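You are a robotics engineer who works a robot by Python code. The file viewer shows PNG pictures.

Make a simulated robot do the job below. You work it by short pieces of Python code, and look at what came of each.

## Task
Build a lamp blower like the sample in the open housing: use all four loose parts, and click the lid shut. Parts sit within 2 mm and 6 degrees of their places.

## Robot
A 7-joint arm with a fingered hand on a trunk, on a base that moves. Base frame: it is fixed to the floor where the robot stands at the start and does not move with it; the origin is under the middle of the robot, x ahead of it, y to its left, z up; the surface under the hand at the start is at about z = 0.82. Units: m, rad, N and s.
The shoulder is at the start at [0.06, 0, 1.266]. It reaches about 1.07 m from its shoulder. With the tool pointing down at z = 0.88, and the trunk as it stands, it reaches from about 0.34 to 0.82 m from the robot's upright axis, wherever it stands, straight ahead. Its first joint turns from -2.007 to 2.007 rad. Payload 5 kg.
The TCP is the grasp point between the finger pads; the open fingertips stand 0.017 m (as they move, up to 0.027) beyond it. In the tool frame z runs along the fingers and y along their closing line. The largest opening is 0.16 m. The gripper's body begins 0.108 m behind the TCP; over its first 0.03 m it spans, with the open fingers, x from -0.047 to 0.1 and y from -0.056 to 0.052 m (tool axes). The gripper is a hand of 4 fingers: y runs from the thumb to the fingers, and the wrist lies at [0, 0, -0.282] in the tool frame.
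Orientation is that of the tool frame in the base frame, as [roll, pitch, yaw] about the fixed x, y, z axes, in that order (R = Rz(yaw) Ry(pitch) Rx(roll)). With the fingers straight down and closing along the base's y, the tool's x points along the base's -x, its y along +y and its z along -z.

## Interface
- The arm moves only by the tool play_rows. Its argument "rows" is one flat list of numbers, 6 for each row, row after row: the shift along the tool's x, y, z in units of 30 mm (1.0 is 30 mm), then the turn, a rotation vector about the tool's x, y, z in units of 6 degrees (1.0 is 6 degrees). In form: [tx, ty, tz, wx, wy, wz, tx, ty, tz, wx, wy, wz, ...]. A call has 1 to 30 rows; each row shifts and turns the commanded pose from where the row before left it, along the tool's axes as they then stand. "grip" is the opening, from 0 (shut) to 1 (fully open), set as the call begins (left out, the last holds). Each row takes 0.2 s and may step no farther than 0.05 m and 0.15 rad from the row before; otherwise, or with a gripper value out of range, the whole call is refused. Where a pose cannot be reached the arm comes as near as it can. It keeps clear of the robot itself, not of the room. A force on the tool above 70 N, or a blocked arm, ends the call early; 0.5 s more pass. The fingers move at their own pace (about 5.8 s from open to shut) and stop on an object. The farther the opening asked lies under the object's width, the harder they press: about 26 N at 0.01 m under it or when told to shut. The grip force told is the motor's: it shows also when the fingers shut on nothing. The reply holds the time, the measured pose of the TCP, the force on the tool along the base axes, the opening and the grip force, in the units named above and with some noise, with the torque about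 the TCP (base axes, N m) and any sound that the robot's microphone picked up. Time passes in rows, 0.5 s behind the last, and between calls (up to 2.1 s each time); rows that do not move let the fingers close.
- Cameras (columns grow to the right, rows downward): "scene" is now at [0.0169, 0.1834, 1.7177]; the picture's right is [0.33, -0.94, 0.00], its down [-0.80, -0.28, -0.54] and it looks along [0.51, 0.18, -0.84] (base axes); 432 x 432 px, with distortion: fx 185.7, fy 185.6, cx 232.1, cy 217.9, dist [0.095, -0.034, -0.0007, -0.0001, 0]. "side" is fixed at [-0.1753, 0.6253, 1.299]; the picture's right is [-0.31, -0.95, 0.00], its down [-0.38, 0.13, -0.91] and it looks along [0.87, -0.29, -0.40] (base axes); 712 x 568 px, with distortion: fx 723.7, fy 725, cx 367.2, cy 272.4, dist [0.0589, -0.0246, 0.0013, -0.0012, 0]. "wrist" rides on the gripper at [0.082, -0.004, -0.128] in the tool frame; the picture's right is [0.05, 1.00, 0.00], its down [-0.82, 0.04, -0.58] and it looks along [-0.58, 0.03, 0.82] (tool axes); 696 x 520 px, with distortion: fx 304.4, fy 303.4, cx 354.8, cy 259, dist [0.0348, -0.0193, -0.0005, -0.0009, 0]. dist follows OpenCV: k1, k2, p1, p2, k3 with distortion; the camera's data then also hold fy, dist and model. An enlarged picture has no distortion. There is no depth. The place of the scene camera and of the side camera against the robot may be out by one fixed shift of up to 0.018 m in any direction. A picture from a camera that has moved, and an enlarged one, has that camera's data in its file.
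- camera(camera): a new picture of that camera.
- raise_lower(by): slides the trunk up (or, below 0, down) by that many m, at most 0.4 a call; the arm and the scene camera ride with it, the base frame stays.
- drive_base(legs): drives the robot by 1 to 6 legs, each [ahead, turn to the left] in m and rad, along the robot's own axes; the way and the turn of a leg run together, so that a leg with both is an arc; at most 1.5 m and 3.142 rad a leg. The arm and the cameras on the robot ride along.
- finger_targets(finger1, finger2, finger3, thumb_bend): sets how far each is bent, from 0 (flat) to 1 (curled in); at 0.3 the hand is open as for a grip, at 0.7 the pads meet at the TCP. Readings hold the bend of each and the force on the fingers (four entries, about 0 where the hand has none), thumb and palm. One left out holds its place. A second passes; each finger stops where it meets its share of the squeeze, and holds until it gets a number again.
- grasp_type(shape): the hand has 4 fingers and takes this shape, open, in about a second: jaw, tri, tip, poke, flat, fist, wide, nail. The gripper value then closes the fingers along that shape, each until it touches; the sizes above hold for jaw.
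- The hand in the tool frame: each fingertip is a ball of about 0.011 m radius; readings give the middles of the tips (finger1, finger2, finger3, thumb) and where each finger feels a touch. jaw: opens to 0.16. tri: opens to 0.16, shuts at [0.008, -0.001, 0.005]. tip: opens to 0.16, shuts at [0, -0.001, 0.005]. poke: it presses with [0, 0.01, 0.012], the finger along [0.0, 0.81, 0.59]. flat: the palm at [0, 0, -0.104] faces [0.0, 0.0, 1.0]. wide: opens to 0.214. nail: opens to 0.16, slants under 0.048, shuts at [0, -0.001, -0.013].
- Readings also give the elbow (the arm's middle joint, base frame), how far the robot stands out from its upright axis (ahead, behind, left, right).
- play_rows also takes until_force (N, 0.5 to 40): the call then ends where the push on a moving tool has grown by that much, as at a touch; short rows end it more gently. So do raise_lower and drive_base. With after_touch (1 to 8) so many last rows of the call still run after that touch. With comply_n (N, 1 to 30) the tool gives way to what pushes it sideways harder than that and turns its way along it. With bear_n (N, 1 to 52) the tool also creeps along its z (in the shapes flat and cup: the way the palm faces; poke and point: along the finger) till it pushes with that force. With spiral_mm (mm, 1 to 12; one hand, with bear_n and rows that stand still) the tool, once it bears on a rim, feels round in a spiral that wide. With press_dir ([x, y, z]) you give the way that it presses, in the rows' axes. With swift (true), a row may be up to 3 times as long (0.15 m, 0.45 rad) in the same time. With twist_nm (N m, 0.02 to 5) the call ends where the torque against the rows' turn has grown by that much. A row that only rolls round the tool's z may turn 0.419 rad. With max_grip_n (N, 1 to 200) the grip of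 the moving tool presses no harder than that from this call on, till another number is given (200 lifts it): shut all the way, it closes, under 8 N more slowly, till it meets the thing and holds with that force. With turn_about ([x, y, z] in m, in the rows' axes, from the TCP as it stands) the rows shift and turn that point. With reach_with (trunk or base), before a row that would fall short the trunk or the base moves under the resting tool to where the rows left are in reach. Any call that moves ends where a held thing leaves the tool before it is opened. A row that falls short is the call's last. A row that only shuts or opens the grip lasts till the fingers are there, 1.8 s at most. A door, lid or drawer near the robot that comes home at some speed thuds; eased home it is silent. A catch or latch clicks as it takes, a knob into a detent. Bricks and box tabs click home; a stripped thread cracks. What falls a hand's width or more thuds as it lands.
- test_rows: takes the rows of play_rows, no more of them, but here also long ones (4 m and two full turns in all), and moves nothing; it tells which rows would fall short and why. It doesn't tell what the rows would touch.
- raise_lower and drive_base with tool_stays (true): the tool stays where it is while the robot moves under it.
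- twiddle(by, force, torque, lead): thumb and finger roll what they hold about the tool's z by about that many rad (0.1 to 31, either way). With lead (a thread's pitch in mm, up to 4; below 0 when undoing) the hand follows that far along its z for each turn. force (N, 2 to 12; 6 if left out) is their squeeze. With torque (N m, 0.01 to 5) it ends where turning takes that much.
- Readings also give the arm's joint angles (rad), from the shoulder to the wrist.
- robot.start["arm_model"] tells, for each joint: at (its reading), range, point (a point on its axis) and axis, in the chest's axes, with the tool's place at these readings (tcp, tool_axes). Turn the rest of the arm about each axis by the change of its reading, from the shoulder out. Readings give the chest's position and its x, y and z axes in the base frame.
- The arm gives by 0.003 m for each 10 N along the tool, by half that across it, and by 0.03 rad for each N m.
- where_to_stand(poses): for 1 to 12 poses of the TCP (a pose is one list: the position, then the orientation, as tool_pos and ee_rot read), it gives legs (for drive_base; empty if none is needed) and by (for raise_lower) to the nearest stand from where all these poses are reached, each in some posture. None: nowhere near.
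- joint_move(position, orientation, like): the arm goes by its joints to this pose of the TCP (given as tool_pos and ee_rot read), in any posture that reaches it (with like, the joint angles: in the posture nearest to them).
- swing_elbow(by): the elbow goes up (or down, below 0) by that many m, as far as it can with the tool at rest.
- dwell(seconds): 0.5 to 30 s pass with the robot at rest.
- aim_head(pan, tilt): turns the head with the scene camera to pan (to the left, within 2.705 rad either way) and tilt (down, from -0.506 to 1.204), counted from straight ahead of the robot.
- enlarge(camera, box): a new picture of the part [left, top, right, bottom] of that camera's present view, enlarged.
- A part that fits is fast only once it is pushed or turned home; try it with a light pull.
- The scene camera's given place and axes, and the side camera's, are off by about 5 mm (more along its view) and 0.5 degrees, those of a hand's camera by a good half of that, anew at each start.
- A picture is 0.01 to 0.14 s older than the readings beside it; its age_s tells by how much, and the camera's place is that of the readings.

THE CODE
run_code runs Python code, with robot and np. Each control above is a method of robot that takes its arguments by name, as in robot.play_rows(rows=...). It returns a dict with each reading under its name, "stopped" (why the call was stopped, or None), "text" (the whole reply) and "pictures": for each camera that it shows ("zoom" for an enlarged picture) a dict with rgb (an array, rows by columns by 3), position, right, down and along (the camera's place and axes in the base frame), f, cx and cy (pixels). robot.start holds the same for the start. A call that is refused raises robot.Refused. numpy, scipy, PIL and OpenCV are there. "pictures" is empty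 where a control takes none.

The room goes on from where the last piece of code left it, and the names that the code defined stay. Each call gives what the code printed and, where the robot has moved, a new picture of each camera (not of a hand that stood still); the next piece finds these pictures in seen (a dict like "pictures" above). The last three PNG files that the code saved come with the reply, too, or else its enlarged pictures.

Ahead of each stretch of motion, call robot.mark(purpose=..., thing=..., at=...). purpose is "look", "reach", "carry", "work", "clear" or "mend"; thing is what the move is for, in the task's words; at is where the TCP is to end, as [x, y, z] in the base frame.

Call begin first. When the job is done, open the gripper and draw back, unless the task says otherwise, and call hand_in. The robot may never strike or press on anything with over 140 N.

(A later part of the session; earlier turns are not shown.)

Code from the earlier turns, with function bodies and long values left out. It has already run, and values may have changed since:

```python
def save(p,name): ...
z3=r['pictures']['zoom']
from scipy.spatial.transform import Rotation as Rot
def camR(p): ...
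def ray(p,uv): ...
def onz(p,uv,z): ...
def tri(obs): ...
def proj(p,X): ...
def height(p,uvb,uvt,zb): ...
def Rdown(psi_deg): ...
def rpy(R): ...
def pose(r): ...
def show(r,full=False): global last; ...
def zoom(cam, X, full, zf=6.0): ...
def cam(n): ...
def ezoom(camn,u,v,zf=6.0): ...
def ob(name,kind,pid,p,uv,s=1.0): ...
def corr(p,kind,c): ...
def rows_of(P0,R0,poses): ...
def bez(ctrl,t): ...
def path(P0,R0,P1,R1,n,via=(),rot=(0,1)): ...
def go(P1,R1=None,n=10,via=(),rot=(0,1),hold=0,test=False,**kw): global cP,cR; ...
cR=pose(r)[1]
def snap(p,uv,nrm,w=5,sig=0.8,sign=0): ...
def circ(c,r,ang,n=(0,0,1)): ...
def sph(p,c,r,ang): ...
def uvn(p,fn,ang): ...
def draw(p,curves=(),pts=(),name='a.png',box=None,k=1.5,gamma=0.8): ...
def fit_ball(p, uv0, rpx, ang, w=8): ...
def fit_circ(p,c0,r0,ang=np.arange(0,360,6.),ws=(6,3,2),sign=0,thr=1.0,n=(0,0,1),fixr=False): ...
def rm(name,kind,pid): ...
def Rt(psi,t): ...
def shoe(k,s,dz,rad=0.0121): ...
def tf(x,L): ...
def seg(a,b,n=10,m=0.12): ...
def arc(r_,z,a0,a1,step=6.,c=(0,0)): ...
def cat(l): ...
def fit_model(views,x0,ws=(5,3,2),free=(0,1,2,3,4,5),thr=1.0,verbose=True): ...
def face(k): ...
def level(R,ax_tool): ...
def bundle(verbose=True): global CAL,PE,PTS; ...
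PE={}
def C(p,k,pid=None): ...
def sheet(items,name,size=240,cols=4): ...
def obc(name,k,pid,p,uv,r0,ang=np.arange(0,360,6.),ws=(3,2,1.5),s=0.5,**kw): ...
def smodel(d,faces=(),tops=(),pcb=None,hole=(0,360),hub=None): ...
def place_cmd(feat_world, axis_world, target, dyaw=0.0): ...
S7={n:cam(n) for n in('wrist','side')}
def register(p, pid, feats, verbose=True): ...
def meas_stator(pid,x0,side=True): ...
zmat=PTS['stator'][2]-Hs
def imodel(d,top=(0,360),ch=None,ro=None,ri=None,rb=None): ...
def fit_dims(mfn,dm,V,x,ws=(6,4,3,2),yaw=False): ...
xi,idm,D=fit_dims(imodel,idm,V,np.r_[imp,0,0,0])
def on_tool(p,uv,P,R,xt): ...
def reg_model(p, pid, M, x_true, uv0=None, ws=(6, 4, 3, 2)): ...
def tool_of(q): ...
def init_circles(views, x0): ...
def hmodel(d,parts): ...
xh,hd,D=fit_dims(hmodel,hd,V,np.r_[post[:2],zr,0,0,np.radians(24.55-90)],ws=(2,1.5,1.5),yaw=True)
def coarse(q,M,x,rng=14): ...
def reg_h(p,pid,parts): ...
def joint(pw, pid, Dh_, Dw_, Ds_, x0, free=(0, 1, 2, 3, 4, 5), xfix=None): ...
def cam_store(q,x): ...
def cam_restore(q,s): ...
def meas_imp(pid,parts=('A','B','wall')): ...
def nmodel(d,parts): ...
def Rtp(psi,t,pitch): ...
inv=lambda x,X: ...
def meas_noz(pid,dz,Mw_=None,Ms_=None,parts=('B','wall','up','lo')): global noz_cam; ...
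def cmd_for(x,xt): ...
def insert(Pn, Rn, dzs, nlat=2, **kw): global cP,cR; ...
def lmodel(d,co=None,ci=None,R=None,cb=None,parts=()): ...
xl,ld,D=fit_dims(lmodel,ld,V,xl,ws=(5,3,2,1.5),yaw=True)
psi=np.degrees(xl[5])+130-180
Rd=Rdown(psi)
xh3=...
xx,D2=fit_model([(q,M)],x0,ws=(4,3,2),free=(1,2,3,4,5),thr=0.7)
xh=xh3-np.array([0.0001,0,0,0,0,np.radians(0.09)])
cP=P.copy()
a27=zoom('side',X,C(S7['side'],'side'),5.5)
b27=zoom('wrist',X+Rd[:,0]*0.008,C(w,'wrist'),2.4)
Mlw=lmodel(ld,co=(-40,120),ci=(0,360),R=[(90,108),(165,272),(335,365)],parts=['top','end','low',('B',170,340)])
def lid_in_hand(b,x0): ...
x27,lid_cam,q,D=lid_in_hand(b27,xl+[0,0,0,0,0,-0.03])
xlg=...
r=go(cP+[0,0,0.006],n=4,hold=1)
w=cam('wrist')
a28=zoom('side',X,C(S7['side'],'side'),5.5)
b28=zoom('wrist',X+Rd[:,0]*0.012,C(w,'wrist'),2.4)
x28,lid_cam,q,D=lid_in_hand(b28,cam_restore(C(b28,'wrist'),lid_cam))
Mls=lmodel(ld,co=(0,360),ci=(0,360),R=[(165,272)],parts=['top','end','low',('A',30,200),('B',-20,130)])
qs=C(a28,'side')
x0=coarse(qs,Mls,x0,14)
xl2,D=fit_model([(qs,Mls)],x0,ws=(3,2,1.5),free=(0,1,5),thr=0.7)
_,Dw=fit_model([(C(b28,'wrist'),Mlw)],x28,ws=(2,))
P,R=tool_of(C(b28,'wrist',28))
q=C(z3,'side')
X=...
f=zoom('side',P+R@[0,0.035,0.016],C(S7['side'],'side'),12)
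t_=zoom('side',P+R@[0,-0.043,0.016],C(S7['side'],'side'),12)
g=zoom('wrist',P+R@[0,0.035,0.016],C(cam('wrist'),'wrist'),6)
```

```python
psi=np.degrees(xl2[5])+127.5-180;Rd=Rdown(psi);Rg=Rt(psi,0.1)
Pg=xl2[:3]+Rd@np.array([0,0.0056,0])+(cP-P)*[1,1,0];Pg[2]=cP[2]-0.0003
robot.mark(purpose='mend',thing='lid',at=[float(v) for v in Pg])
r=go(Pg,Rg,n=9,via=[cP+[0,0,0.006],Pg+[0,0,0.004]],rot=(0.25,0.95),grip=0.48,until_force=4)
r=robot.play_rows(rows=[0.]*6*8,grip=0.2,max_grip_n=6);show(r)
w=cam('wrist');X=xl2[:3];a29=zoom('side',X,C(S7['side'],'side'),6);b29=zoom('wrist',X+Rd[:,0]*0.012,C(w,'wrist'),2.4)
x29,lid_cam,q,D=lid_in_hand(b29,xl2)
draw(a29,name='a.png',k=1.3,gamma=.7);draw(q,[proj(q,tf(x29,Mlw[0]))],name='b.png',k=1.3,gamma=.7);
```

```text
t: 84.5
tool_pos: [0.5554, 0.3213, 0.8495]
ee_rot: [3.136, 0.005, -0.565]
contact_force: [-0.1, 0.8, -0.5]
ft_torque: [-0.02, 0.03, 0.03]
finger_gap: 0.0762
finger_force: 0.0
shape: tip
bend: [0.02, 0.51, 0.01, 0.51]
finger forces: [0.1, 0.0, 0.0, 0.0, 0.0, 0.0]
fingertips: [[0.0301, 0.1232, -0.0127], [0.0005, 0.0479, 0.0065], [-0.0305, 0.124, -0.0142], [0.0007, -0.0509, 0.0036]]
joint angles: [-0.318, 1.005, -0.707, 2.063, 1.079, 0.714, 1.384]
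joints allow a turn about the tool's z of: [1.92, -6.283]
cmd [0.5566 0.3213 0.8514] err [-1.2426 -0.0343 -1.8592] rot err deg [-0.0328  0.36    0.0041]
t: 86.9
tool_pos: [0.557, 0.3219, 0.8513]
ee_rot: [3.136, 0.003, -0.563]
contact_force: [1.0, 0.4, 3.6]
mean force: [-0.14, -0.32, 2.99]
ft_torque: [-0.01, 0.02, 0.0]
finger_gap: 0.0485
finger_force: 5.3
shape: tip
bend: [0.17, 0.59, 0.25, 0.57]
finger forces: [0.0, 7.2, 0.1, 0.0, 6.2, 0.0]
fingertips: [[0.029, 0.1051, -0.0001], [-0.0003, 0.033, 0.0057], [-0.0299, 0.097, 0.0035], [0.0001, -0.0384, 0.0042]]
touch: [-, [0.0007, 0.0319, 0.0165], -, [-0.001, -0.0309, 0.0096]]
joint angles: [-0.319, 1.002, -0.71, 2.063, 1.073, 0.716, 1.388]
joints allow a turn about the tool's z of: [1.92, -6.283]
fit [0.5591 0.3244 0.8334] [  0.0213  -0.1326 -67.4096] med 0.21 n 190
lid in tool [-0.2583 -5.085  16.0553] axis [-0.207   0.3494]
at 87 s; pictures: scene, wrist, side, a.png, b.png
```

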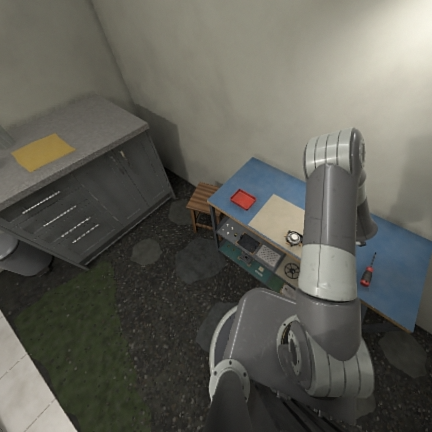

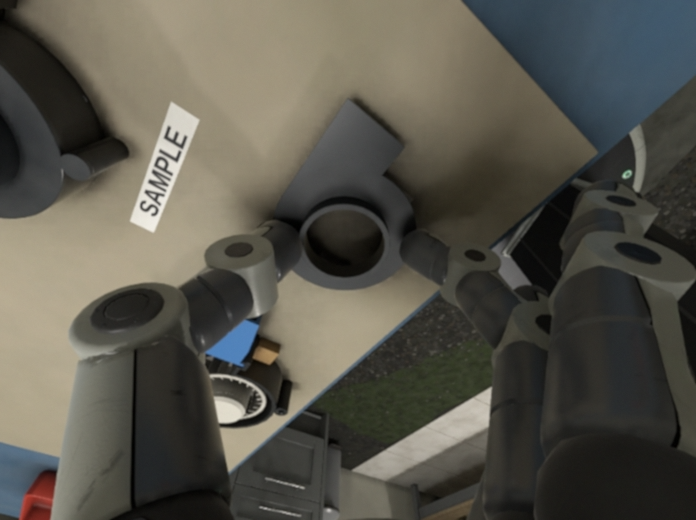

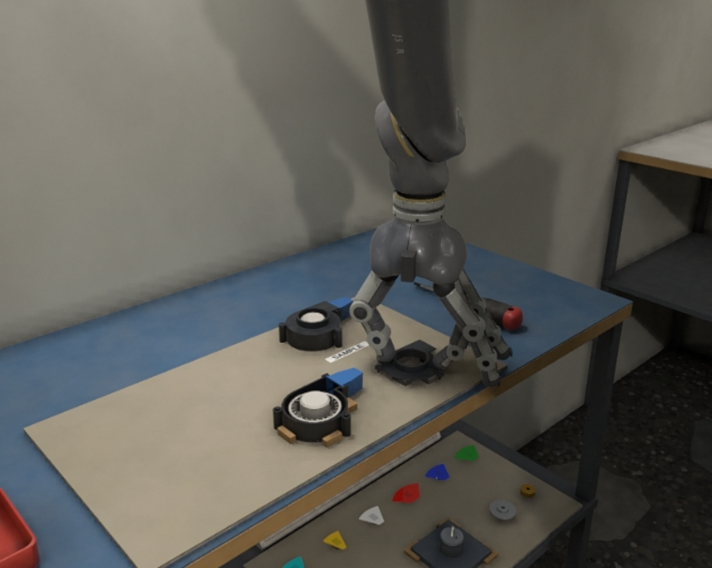

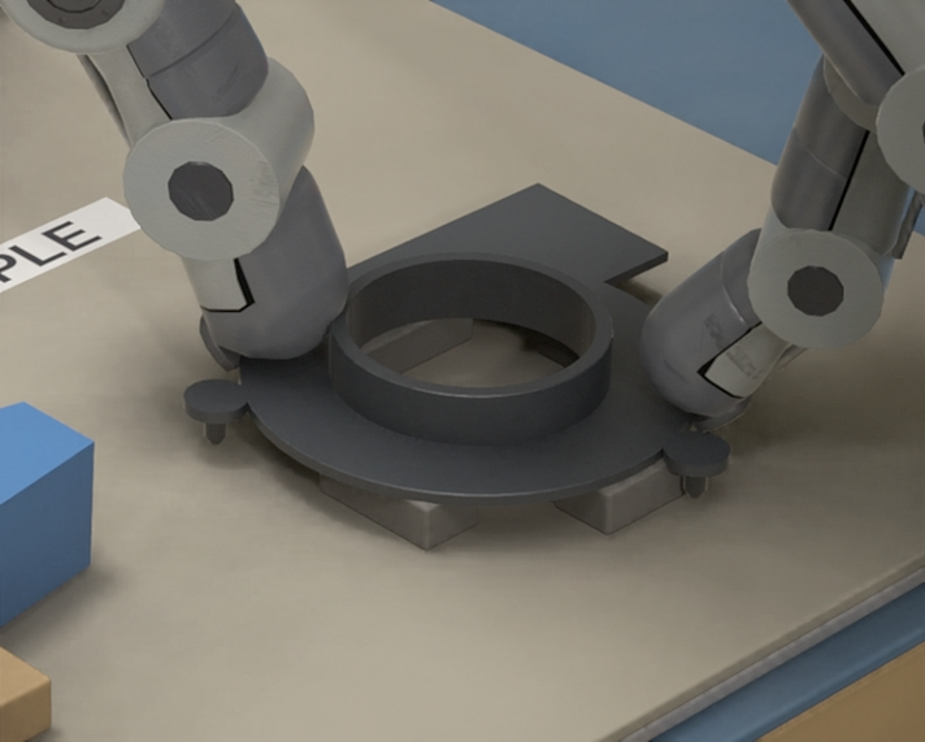

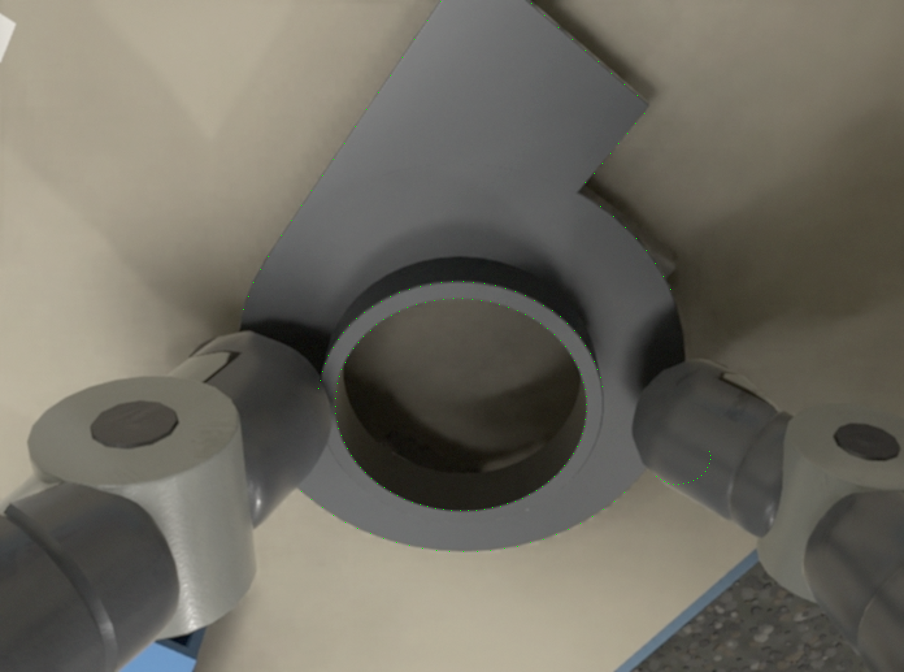

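```python
robot.mark(purpose='carry',thing='lid',at=[float(v) for v in xlg[:3]+cP-xl2[:3]])
r=go(cP+[0,0,0.007],n=4,hold=1)
Mlw=lmodel(ld,co=(-40,110),ci=(0,360),R=[(90,104),(172,262),(335,365)],parts=['top','end','low'])
w=cam('wrist');X=xl2[:3]+[0,0,0.006];a30=zoom('side',X,C(S7['side'],'side'),6);b30=zoom('wrist',X+Rd[:,0]*0.012,C(w,'wrist'),2.4)
x30,lid_cam,q,D=lid_in_hand(b30,cam_restore(C(b30,'wrist'),lid_cam))
draw(a30,name='a.png',k=1.3,gamma=.7);draw(q,[proj(q,tf(x30,Mlw[0]))],name='b.png',k=1.3,gamma=.7);
```

```text
t: 88.0
tool_pos: [0.5559, 0.3216, 0.8564]
ee_rot: [3.136, 0.005, -0.563]
contact_force: [-0.3, 0.3, 0.1]
ft_torque: [0.0, 0.0, -0.05]
finger_gap: 0.0486
finger_force: 6.1
shape: tip
bend: [0.17, 0.59, 0.27, 0.57]
finger forces: [0.0, 6.6, 0.1, 0.0, 5.2, 0.1]
fingertips: [[0.029, 0.1051, -0.0001], [-0.0003, 0.033, 0.0057], [-0.03, 0.0952, 0.0044], [0.0001, -0.0384, 0.0042]]
touch: [-, [0.0023, 0.0323, 0.0167], -, [-0.0014, -0.0295, 0.0107]]
joint angles: [-0.325, 0.993, -0.717, 2.068, 1.061, 0.721, 1.393]
joints allow a turn about the tool's z of: [1.92, -6.283]
cmd [0.5566 0.3213 0.8584] err [-0.7426  0.2657 -1.9592] rot err deg [-0.0331  0.3599  0.1187]
fit [0.5605 0.326  0.8404] [  0.1162  -1.2425 -67.2102] med 0.08 n 179
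lid in tool [-0.1591 -4.9587 16.0646] axis [-1.3811  0.3315]
at 88 s; pictures: scene, wrist, side, a.png, b.png
```

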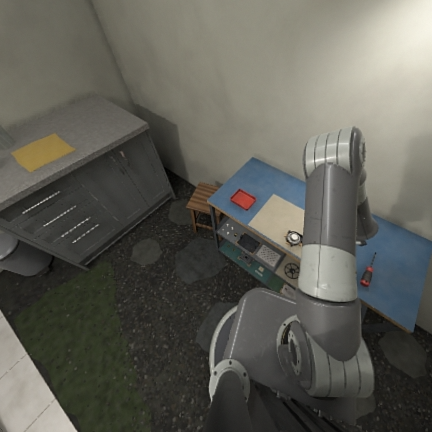

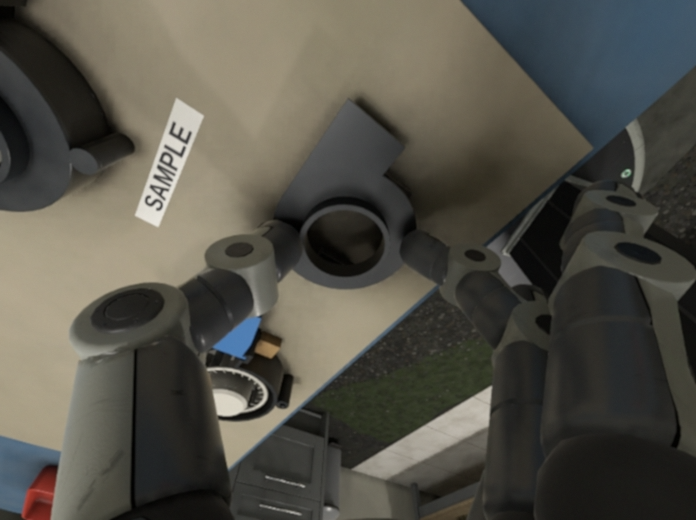

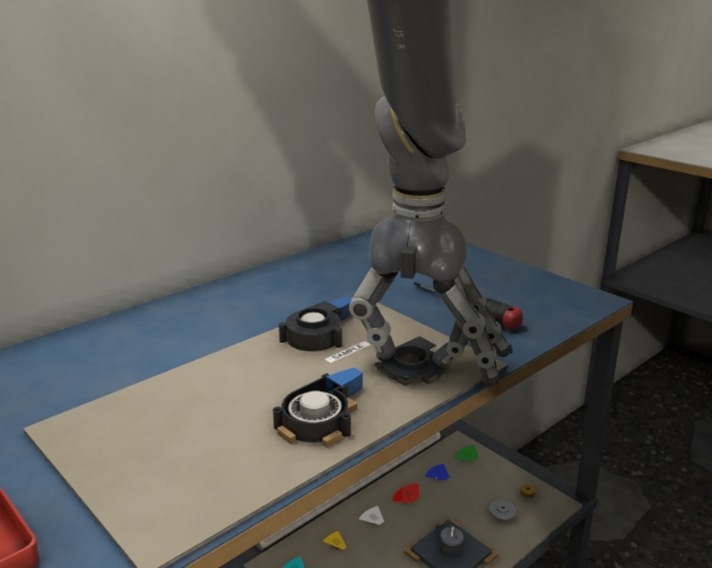

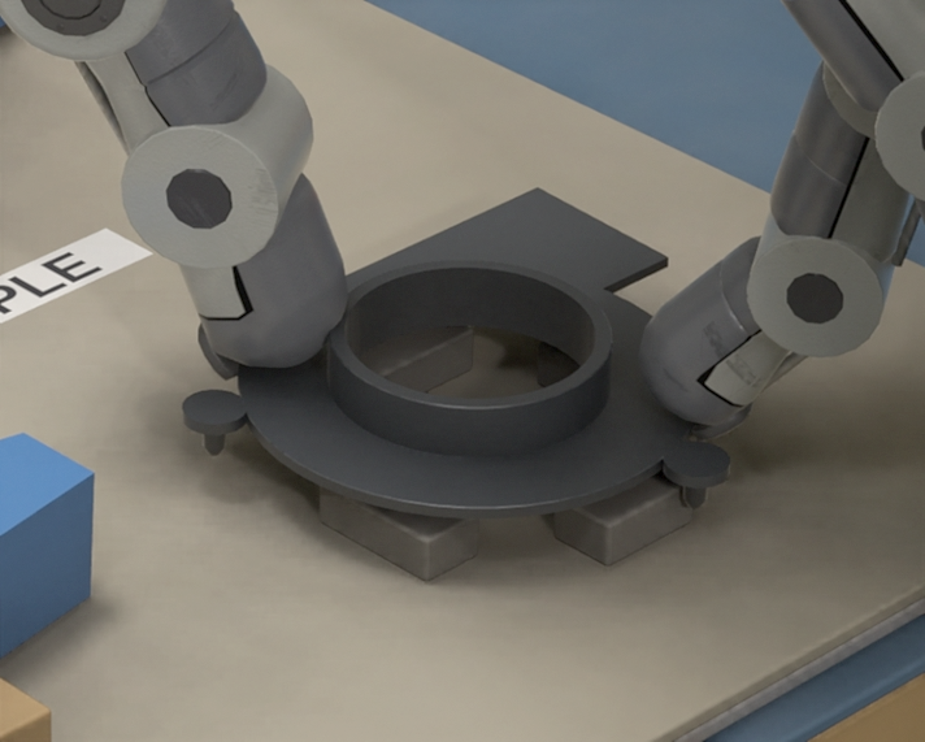

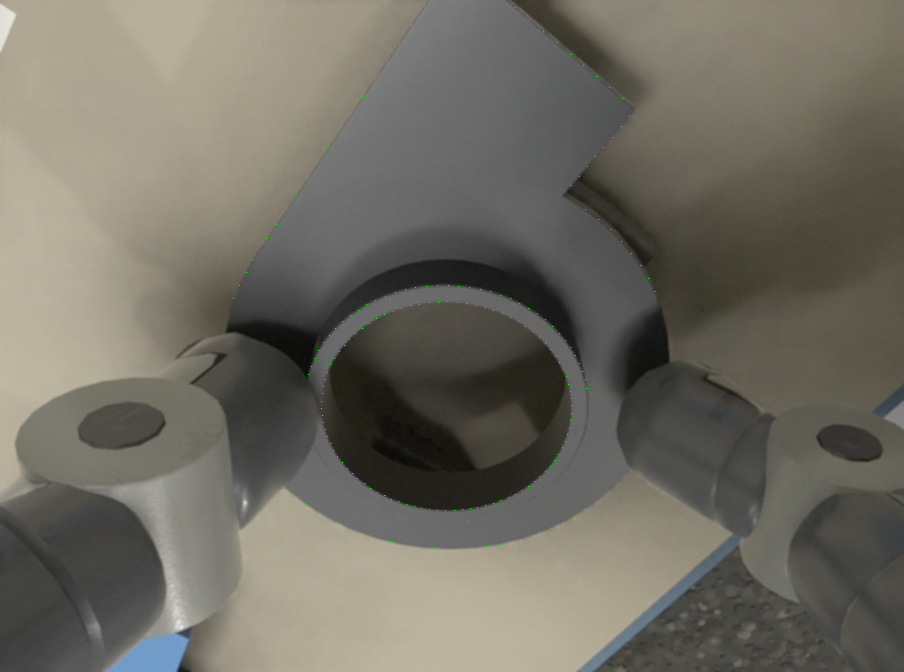

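```python
P,R=tool_of(q);l_tool=R.T@(x30[:3]-P);Rl_tool=R.T@Rot.from_rotvec(x30[3:]).as_matrix()
Re=Rot.from_rotvec(xlg[3:]).as_matrix()@Rl_tool.T;Pe=xlg[:3]-Re@l_tool
Rc=Re@R.T@cR
Ph=Pe+[0,0,0.0135];via=[cP+[0,0,0.04],cP+[-0.005,0.01,0.065],Ph+[0.0,0,0.045],Ph+[0,0,0.025]]
for P_,R_ in path(cP,cR,Ph,Rc,20,via)[1::2]: print(P_+R_@l_tool)
go(Ph,Rc,n=20,via=via,test=True)
r=go(Ph,Rc,n=20,via=via,hold=3)
w=cam('wrist');X=xlg[:3]+[0,0,0.005];a31=zoom('side',X,C(S7['side'],'side'),6);b31=zoom('wrist',X+Rd[:,0]*0.03,C(w,'wrist'),2.0)
draw(a31,name='a.png',k=1.3,gamma=.7);draw(b31,name='b.png',k=1.3,gamma=.7);
```

```text
[0.5591 0.3257 0.848 ]
[0.5578 0.3283 0.8632]
[0.5515 0.3411 0.8807]
[0.5404 0.3638 0.8922]
[0.5274 0.3905 0.8979]
[0.5142 0.4178 0.8991]
[0.5021 0.4426 0.8956]
[0.4932 0.461  0.8858]
[0.4905 0.4664 0.8719]
[0.4905 0.4665 0.8662]
every row is in reach
fingertips at the last pose, as now bent (base frame): [[0.461, 0.357, 0.882], [0.471, 0.434, 0.876], [0.414, 0.395, 0.879], [0.507, 0.496, 0.878]]
t: 92.7
tool_pos: [0.4884, 0.4623, 0.8815]
ee_rot: [3.141, 0.022, -0.52]
contact_force: [-0.3, -0.2, 0.2]
mean force: [0.34, 0.26, 0.0]
ft_torque: [0.01, -0.01, 0.01]
finger_gap: 0.0482
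finger_force: 5.9
shape: tip
bend: [0.17, 0.59, 0.27, 0.57]
finger forces: [0.0, 7.0, 0.1, 0.1, 5.1, 0.0]
fingertips: [[0.029, 0.1051, -0.0001], [-0.0003, 0.033, 0.0057], [-0.03, 0.0952, 0.0044], [0.0001, -0.0384, 0.0042]]
touch: [-, [0.0014, 0.0325, 0.0172], -, [-0.0012, -0.0302, 0.0101]]
joint angles: [-0.663, 0.976, -0.768, 2.011, 0.955, 0.819, 1.73]
joints allow a turn about the tool's z of: [1.571, -6.283]
cmd [0.4884 0.462  0.8823] err [-0.0357  0.2606 -0.7598] rot err deg [ 0.1733 -0.0005  0.2182]
at 93 s; pictures: scene, wrist, side, a.png, b.png
```

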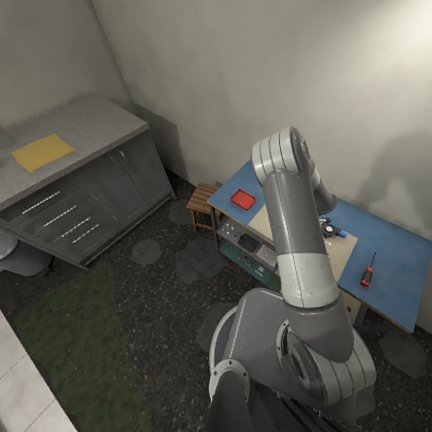

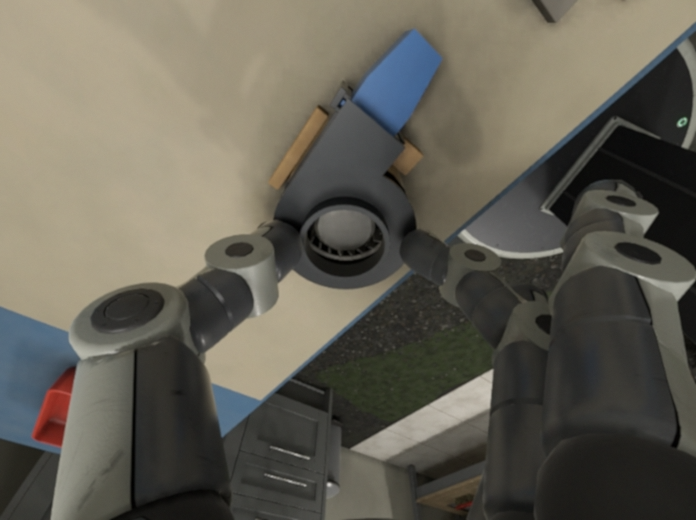

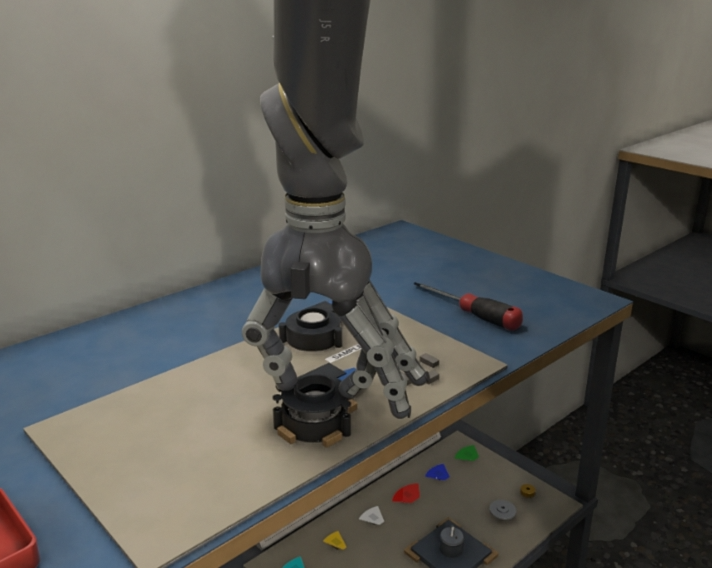

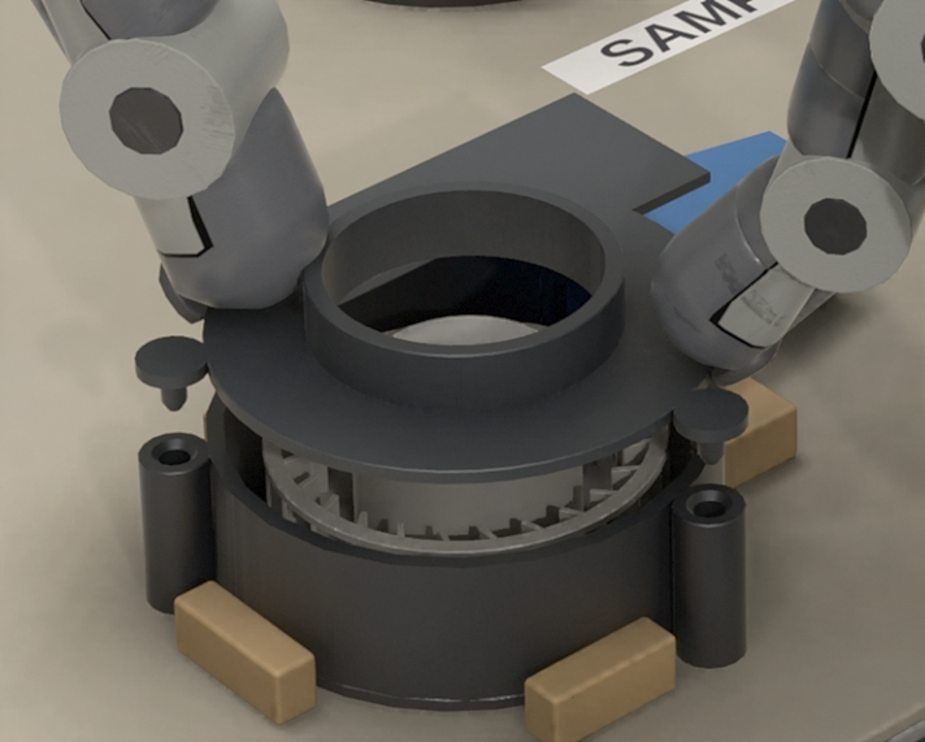

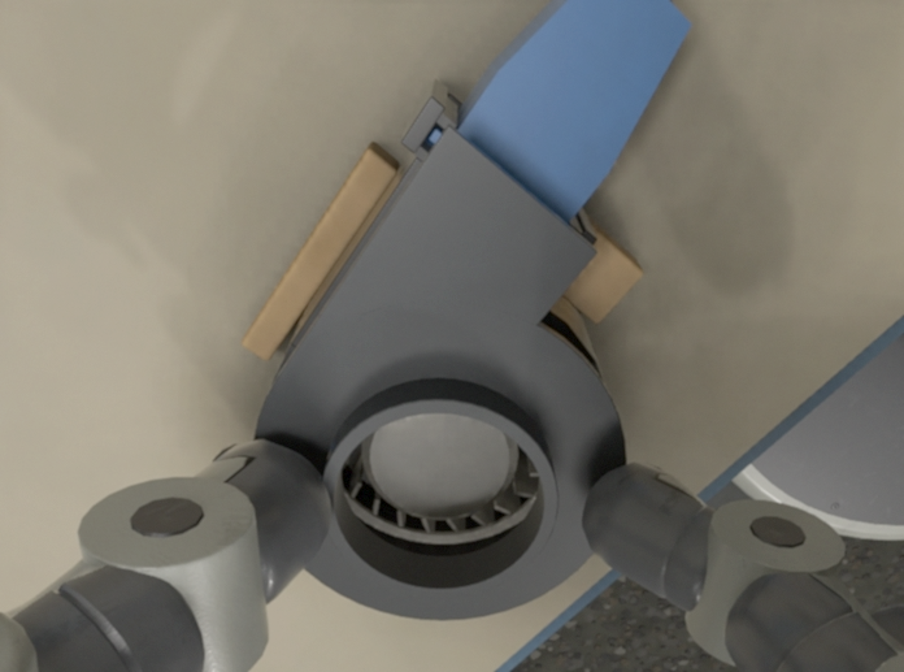

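```python
def world(x,M): return tf(x,M[0]),Rot.from_rotvec(x[3:]).apply(M[1])
x0_=np.zeros(6);postn=tf(xh,[-0.00058,0,-0.006])[0];ximp=np.r_[postn[:2],zmat+0.0311,0,0,0];xnoz=xx.copy()
Mfix=cat([world(xh,hmodel(hd,('up',))),world(xnoz,cat([seg([0.008,s*0.01251,0],[0.015,s*0.01251,0],6) for s in(1,-1)]+[seg([0.015,s*0.01251,0],[0.039,s*0.00802,0],12) for s in(1,-1)])),world(ximp,imodel(idm,top=(110,190),ro=(122,178),ri=(122,178)))])
Mls=lmodel(ld,co=(170,420),ci=(0,360),R=[(165,272)],parts=['top','end','low',('A',30,200),('B',-20,130)])
def meas_lid(a,b,pid):
    global lid_cam
    q=C(b,'wrist');x,Dh=fit_model([(q,Mfix)],coarse(q,Mfix,x0_,14),ws=(3,2,1.5),free=(0,1,2),thr=0.7);PE[('wrist',pid)]=np.r_[-camR(q).T@x[:3],0,0,0]
    qw=C(b,'wrist',pid);qs=C(a,'side')
    xa,Dw=fit_model([(qw,Mlw)],coarse(qw,Mlw,cam_restore(qw,lid_cam),6),ws=(5,3,2,1.5))
    xs,Ds=fit_model([(qs,Mls)],coarse(qs,Mls,xa,8),ws=(2.5,2,1.5),free=(0,1,5),thr=0.7)
    x=joint(b,pid,Dh,Dw,Ds,xs,xfix=x0_);qw=C(b,'wrist',pid);lid_cam=cam_store(qw,x)
    _,Db=fit_model([(qs,hmodel(hd,('A','B')))],xh,ws=(2,1.5),free=(0,1,5),thr=0.7)
    for n in 'AB': print('pin',n,(tf(x,[ld[n+'u']/1000,ld[n+'v']/1000,-0.0095])[0]-tf(xh,[hd['b'+n+'u']/1000,hd['b'+n+'v']/1000,0])[0])*1000)
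    P,R=tool_of(qw);print('centre',(x[:3]-xlg[:3])*1000,'rot',np.degrees((Rot.from_rotvec(x[3:])*Rot.from_rotvec(xlg[3:]).inv()).as_rotvec()),'in tool',R.T@(x[:3]-P)*1000)
    draw(qw,[proj(qw,tf(x,Mlw[0])),proj(qw,Mfix[0])],[],'a.png',k=1.4,gamma=.6);draw(qs,[proj(qs,tf(x,Mls[0])),proj(qs,tf(xh,hmodel(hd,('A','B'))[0]))],[],'b.png',k=1.5,gamma=.7);return x
x31=meas_lid(a31,b31,31);print(xh)
```

```text
fit [ 0.0015 -0.0009 -0.0003] [0. 0. 0.] med 0.13 n 68
fit [0.4909 0.4661 0.8659] [  0.348   -0.3738 -64.8446] med 0.04 n 174
fit [0.491  0.4661 0.8661] [  0.348   -0.3738 -64.7754] med 0.31 n 195
joint cam [-0.0966  1.4444  0.6436 -1.0254 -0.0732 -0.1123] med 0.25 [0.491  0.4661 0.8661] [  0.3675  -0.3453 -64.8126]
fit [0.4908 0.4662 0.8507] [  0.       0.     -64.6289] med 0.27 n 52
pin A [ 0.6225 -0.4621  6.0803]
pin B [ 0.6448 -0.4174  5.6562]
centre [ 0.5614 -0.4501 13.4662] rot [ 0.1185 -0.4629  0.0383] in tool [ 0.1633 -4.9668 15.6569]
[ 0.4907  0.4661  0.8507  0.      0.     -1.1319]
at 93 s; pictures: a.png, b.png
```

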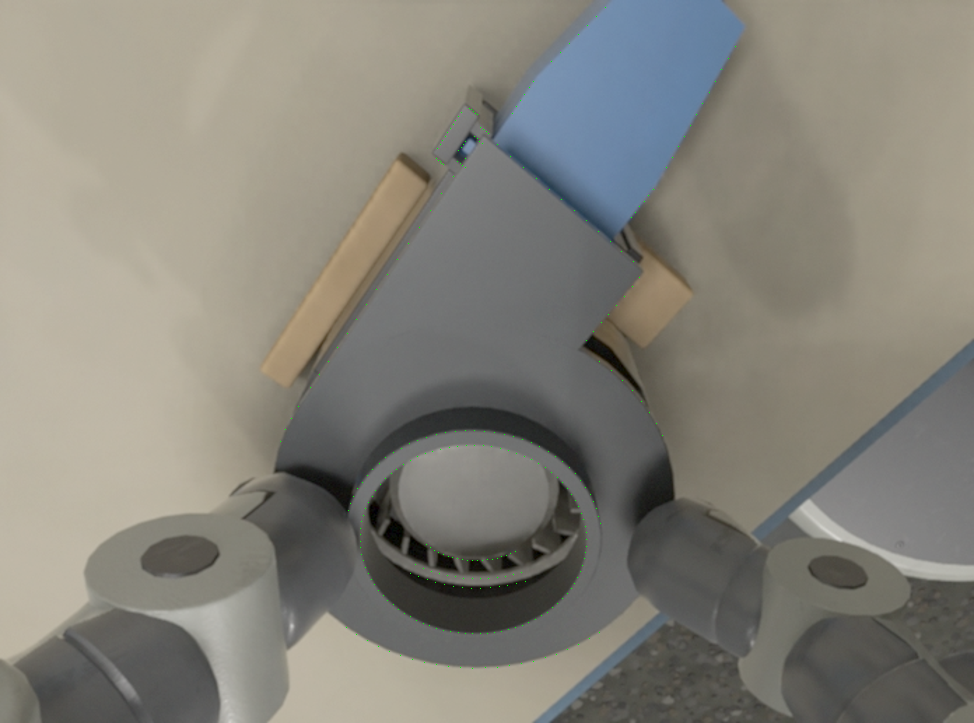

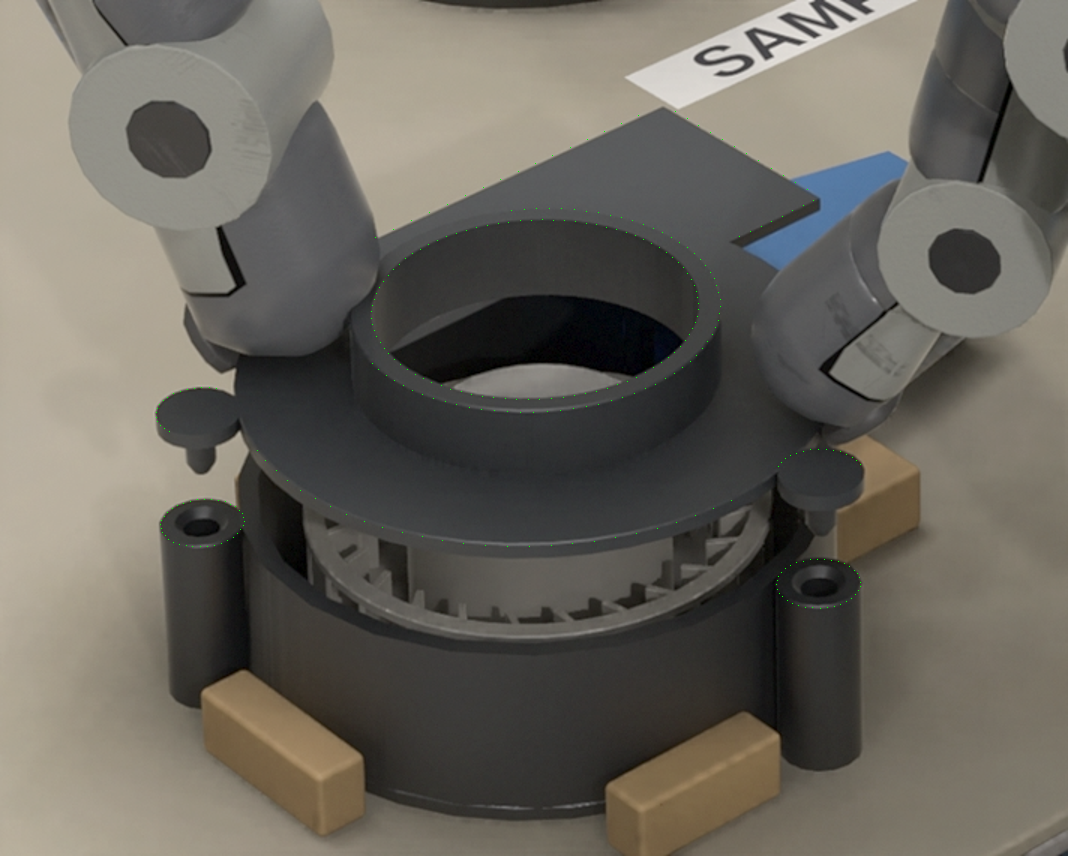

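```python
Pn,Rn=cmd_for(x31,xlg)
dzs=[0.5,1,1.3,1.3,1.1,0.9,0.8,0.8,0.8,0.8,0.8,0.8,0.8,0.7,0.7,0.6,0.5,0.5,0.4];print(sum(dzs))
r=insert(Pn,Rn,dzs,nlat=3,until_force=4)
def lid_pics(pid):
    w=cam('wrist');X=xlg[:3];a=zoom('side',X,C(S7['side'],'side'),6);b=zoom('wrist',X+Rd[:,0]*0.03,C(w,'wrist'),1.9);return meas_lid(a,b,pid)
Mfix=cat([world(xh,hmodel(hd,('up',))),world(xnoz,cat([seg([0.008,s*0.01251,0],[0.015,s*0.01251,0],6) for s in(1,-1)]+[seg([0.015,s*0.01251,0],[0.039,s*0.00802,0],12) for s in(1,-1)])),world(ximp,imodel(idm,top=(80,220)))])
x32=lid_pics(32)
```

```text
15.1
t: 96.6
tool_pos: [0.4875, 0.4636, 0.8701]
ee_rot: [3.133, 0.032, -0.521]
contact_force: [-0.6, -0.3, 0.5]
ft_torque: [0.0, 0.01, -0.01]
finger_gap: 0.0479
finger_force: 6.3
shape: tip
bend: [0.17, 0.59, 0.27, 0.57]
finger forces: [0.0, 7.6, 0.0, 0.0, 5.8, 0.1]
fingertips: [[0.029, 0.1051, -0.0001], [-0.0003, 0.033, 0.0057], [-0.03, 0.0952, 0.0044], [-0.0004, -0.0372, 0.004]]
touch: [-, [0.0011, 0.0325, 0.0182], -, [-0.0009, -0.0309, 0.0106]]
joint angles: [-0.648, 1.002, -0.749, 1.99, 0.965, 0.82, 1.726]
joints allow a turn about the tool's z of: [1.571, -6.283]
stopped in row 17: the force on the tool changed by as much as was asked; the commanded pose now lies on the row's line, as far along as the tool got
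cmd [0.488  0.4625 0.8701] stopped in row 17: the force on the tool changed by as much as was asked; the commanded pose now lies on the row's line, as far along as the tool got
fit [0.001  0.0009 0.0003] [0. 0. 0.] med 0.2 n 77
fit [0.4904 0.4666 0.8535] [ -0.1258  -0.3069 -64.4438] med 0.19 n 172
fit [0.4906 0.4672 0.8532] [ -0.1258  -0.3069 -64.8721] med 0.5 n 211
joint cam [ 1.0419  0.2168  0.6317 -0.201  -1.9455  4.5991] med 0.31 [0.4905 0.4672 0.8533] [ -0.0935  -0.2368 -64.8007]
fit [0.4908 0.4659 0.8507] [  0.       0.     -64.7857] med 0.42 n 39
pin A [ 0.1023  0.5778 -6.9908]
pin B [ 0.1371  0.6149 -6.8467]
centre [0.1025 0.6411 0.6406] rot [-0.1951 -0.1419  0.0505] in tool [-0.1094 -5.0082 16.0448]
at 97 s; pictures: scene, wrist, side, a.png, b.png
```

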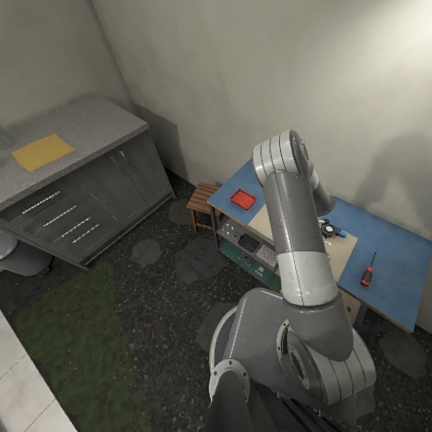

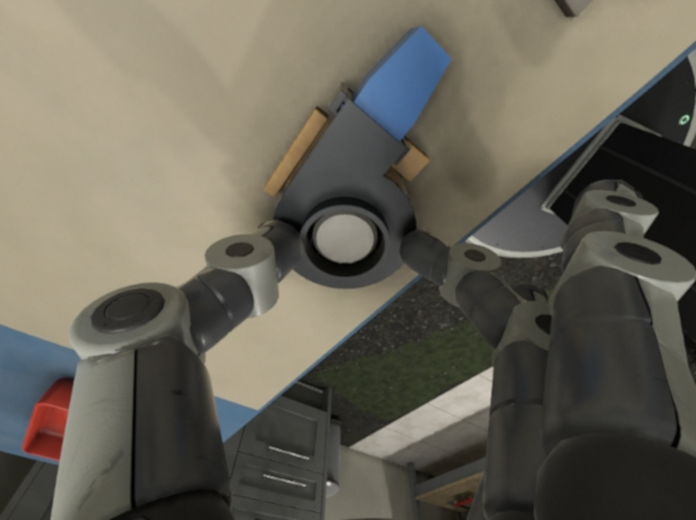

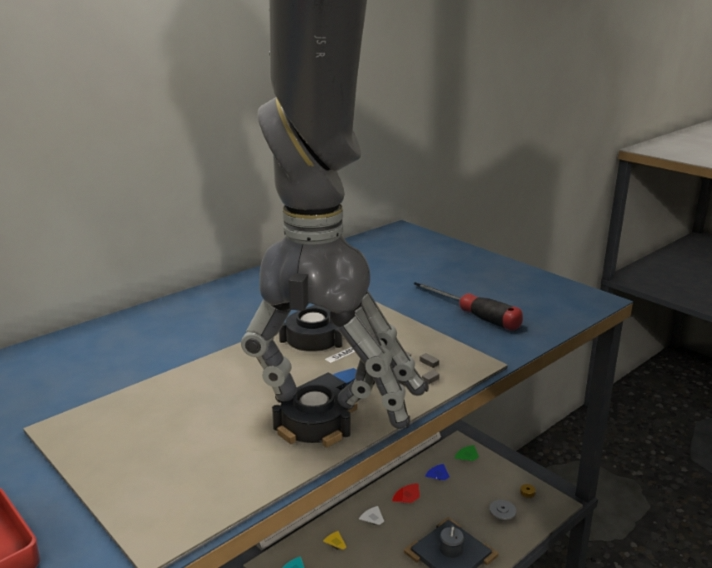

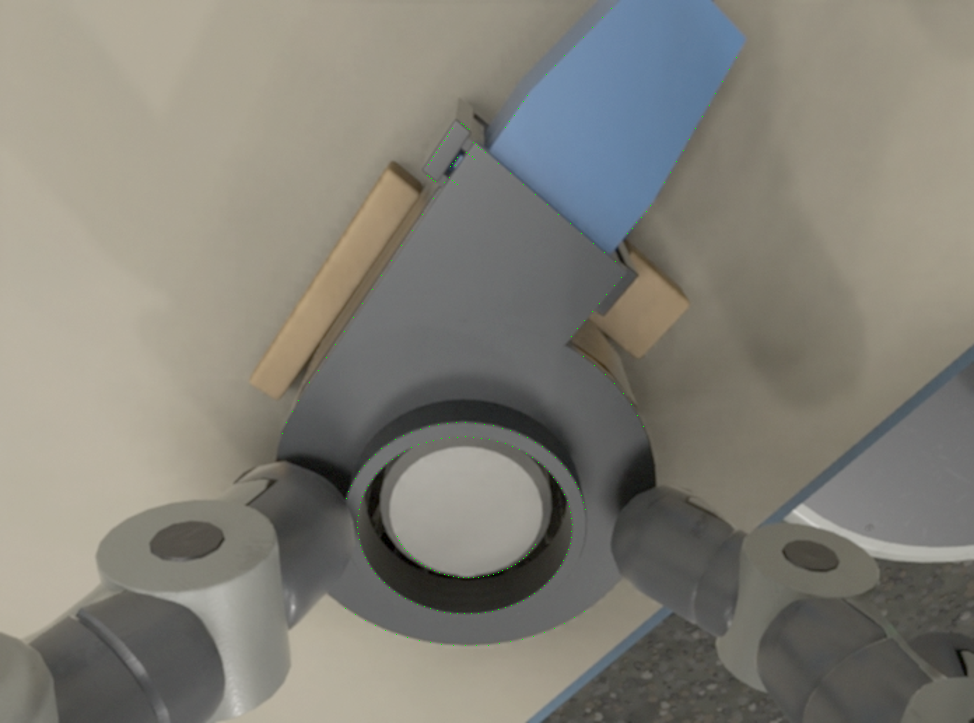

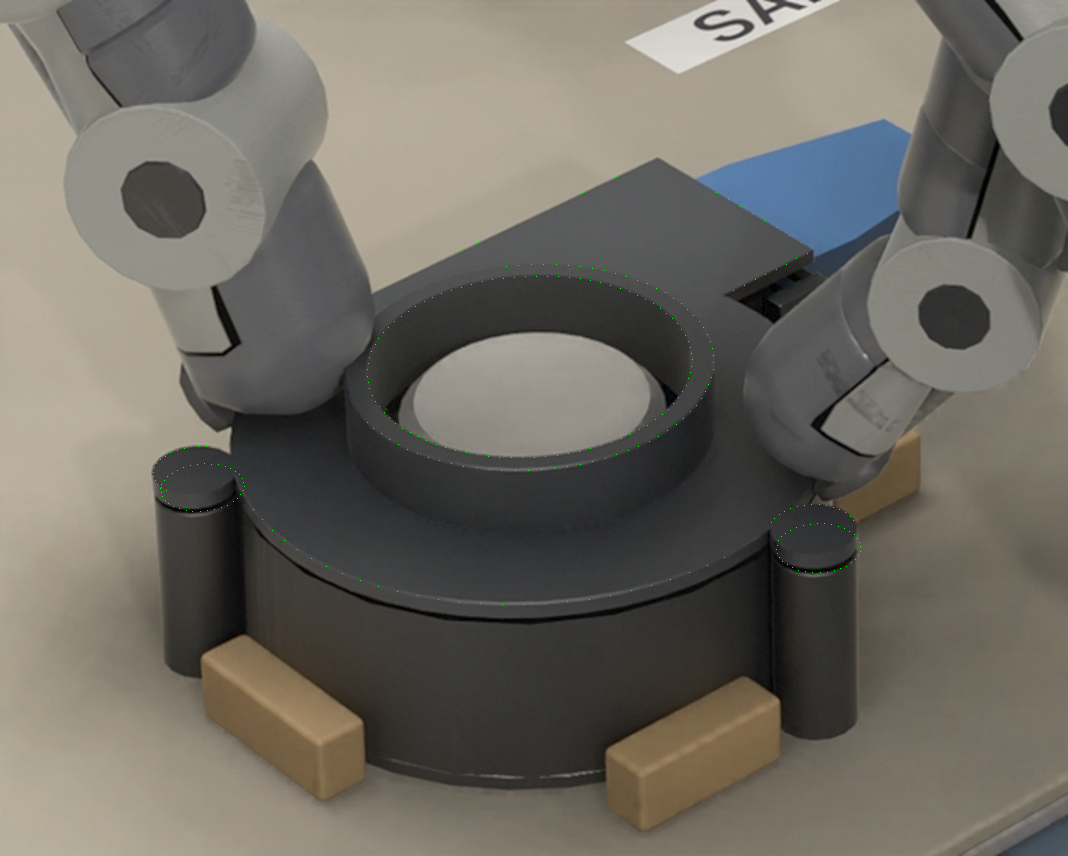

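```python
qw=C(cam('wrist'),'wrist',32);P,R=tool_of(qw);print(P,cP)
cP=P.copy();psi=np.degrees(xh[5])+127.5-180;Rd=Rdown(psi)
mid=tf(x32,[(ld['Au']+ld['Bu'])/2000,(ld['Av']+ld['Bv'])/2000,0])[0]
Pp=mid+Rd@np.array([0.001,0.003,-0.019-0.002])
robot.mark(purpose='work',thing='lid',at=[float(v) for v in Pp-[0,0,0.003]])
r=go(cP+cR@np.array([0,-0.0015,0]),n=4,grip=0.33)
r=go(Pp,Rd,n=8,via=[cP+[0,0,0.008],Pp+[0,0,0.003]],hold=1,rot=(0.2,1))
w=cam('wrist');a=zoom('side',xlg[:3],C(S7['side'],'side'),6);b=zoom('wrist',mid,C(w,'wrist'),2.6)
draw(a,name='a.png',k=1.4,gamma=.7);draw(b,name='b.png',k=1.2,gamma=.7);
```

```text
[0.4886 0.4626 0.8694] [0.488  0.4625 0.8701]
t: 98.1
tool_pos: [0.4869, 0.464, 0.8695]
ee_rot: [3.133, 0.032, -0.523]
contact_force: [-0.3, 0.1, 1.0]
ft_torque: [0.03, -0.03, 0.02]
finger_gap: 0.0528
finger_force: 0.1
shape: tip
bend: [0.01, 0.57, 0.03, 0.57]
finger forces: [0.1, 0.1, 0.0, 0.0, 1.6, 0.0]
fingertips: [[0.0297, 0.1249, -0.0145], [-0.0005, 0.0371, 0.0051], [-0.0305, 0.1221, -0.0113], [-0.0005, -0.0392, 0.004]]
touch: [-, -, -, [0.0005, -0.038, 0.0153]]
joint angles: [-0.649, 1.002, -0.75, 1.99, 0.963, 0.822, 1.726]
joints allow a turn about the tool's z of: [1.571, -6.283]
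cmd [0.4894 0.4639 0.8694] err [-2.4763  0.0542  0.1169] rot err deg [0.1817 0.2617 0.0949]
t: 100.0
tool_pos: [0.474, 0.4727, 0.8745]
ee_rot: [3.139, 0.008, -0.479]
contact_force: [-0.5, 0.6, 0.3]
ft_torque: [0.01, 0.03, 0.0]
finger_gap: 0.0543
finger_force: 0.1
shape: tip
bend: [0.01, 0.57, 0.01, 0.56]
finger forces: [0.0, 0.0, 0.0, 0.1, 0.0, 0.0]
fingertips: [[0.0297, 0.1249, -0.0145], [-0.0005, 0.0371, 0.0051], [-0.0293, 0.1247, -0.0145], [0.0002, -0.0398, 0.0042]]
joint angles: [-0.702, 0.984, -0.754, 2.016, 0.972, 0.784, 1.735]
joints allow a turn about the tool's z of: [1.571, -6.283]
cmd [0.476  0.4713 0.8743] err [-1.9822  1.4154  0.2436] rot err deg [ 0.079   0.4753 -0.0928]
at 100 s; pictures: scene, wrist, side, a.png, b.png
```

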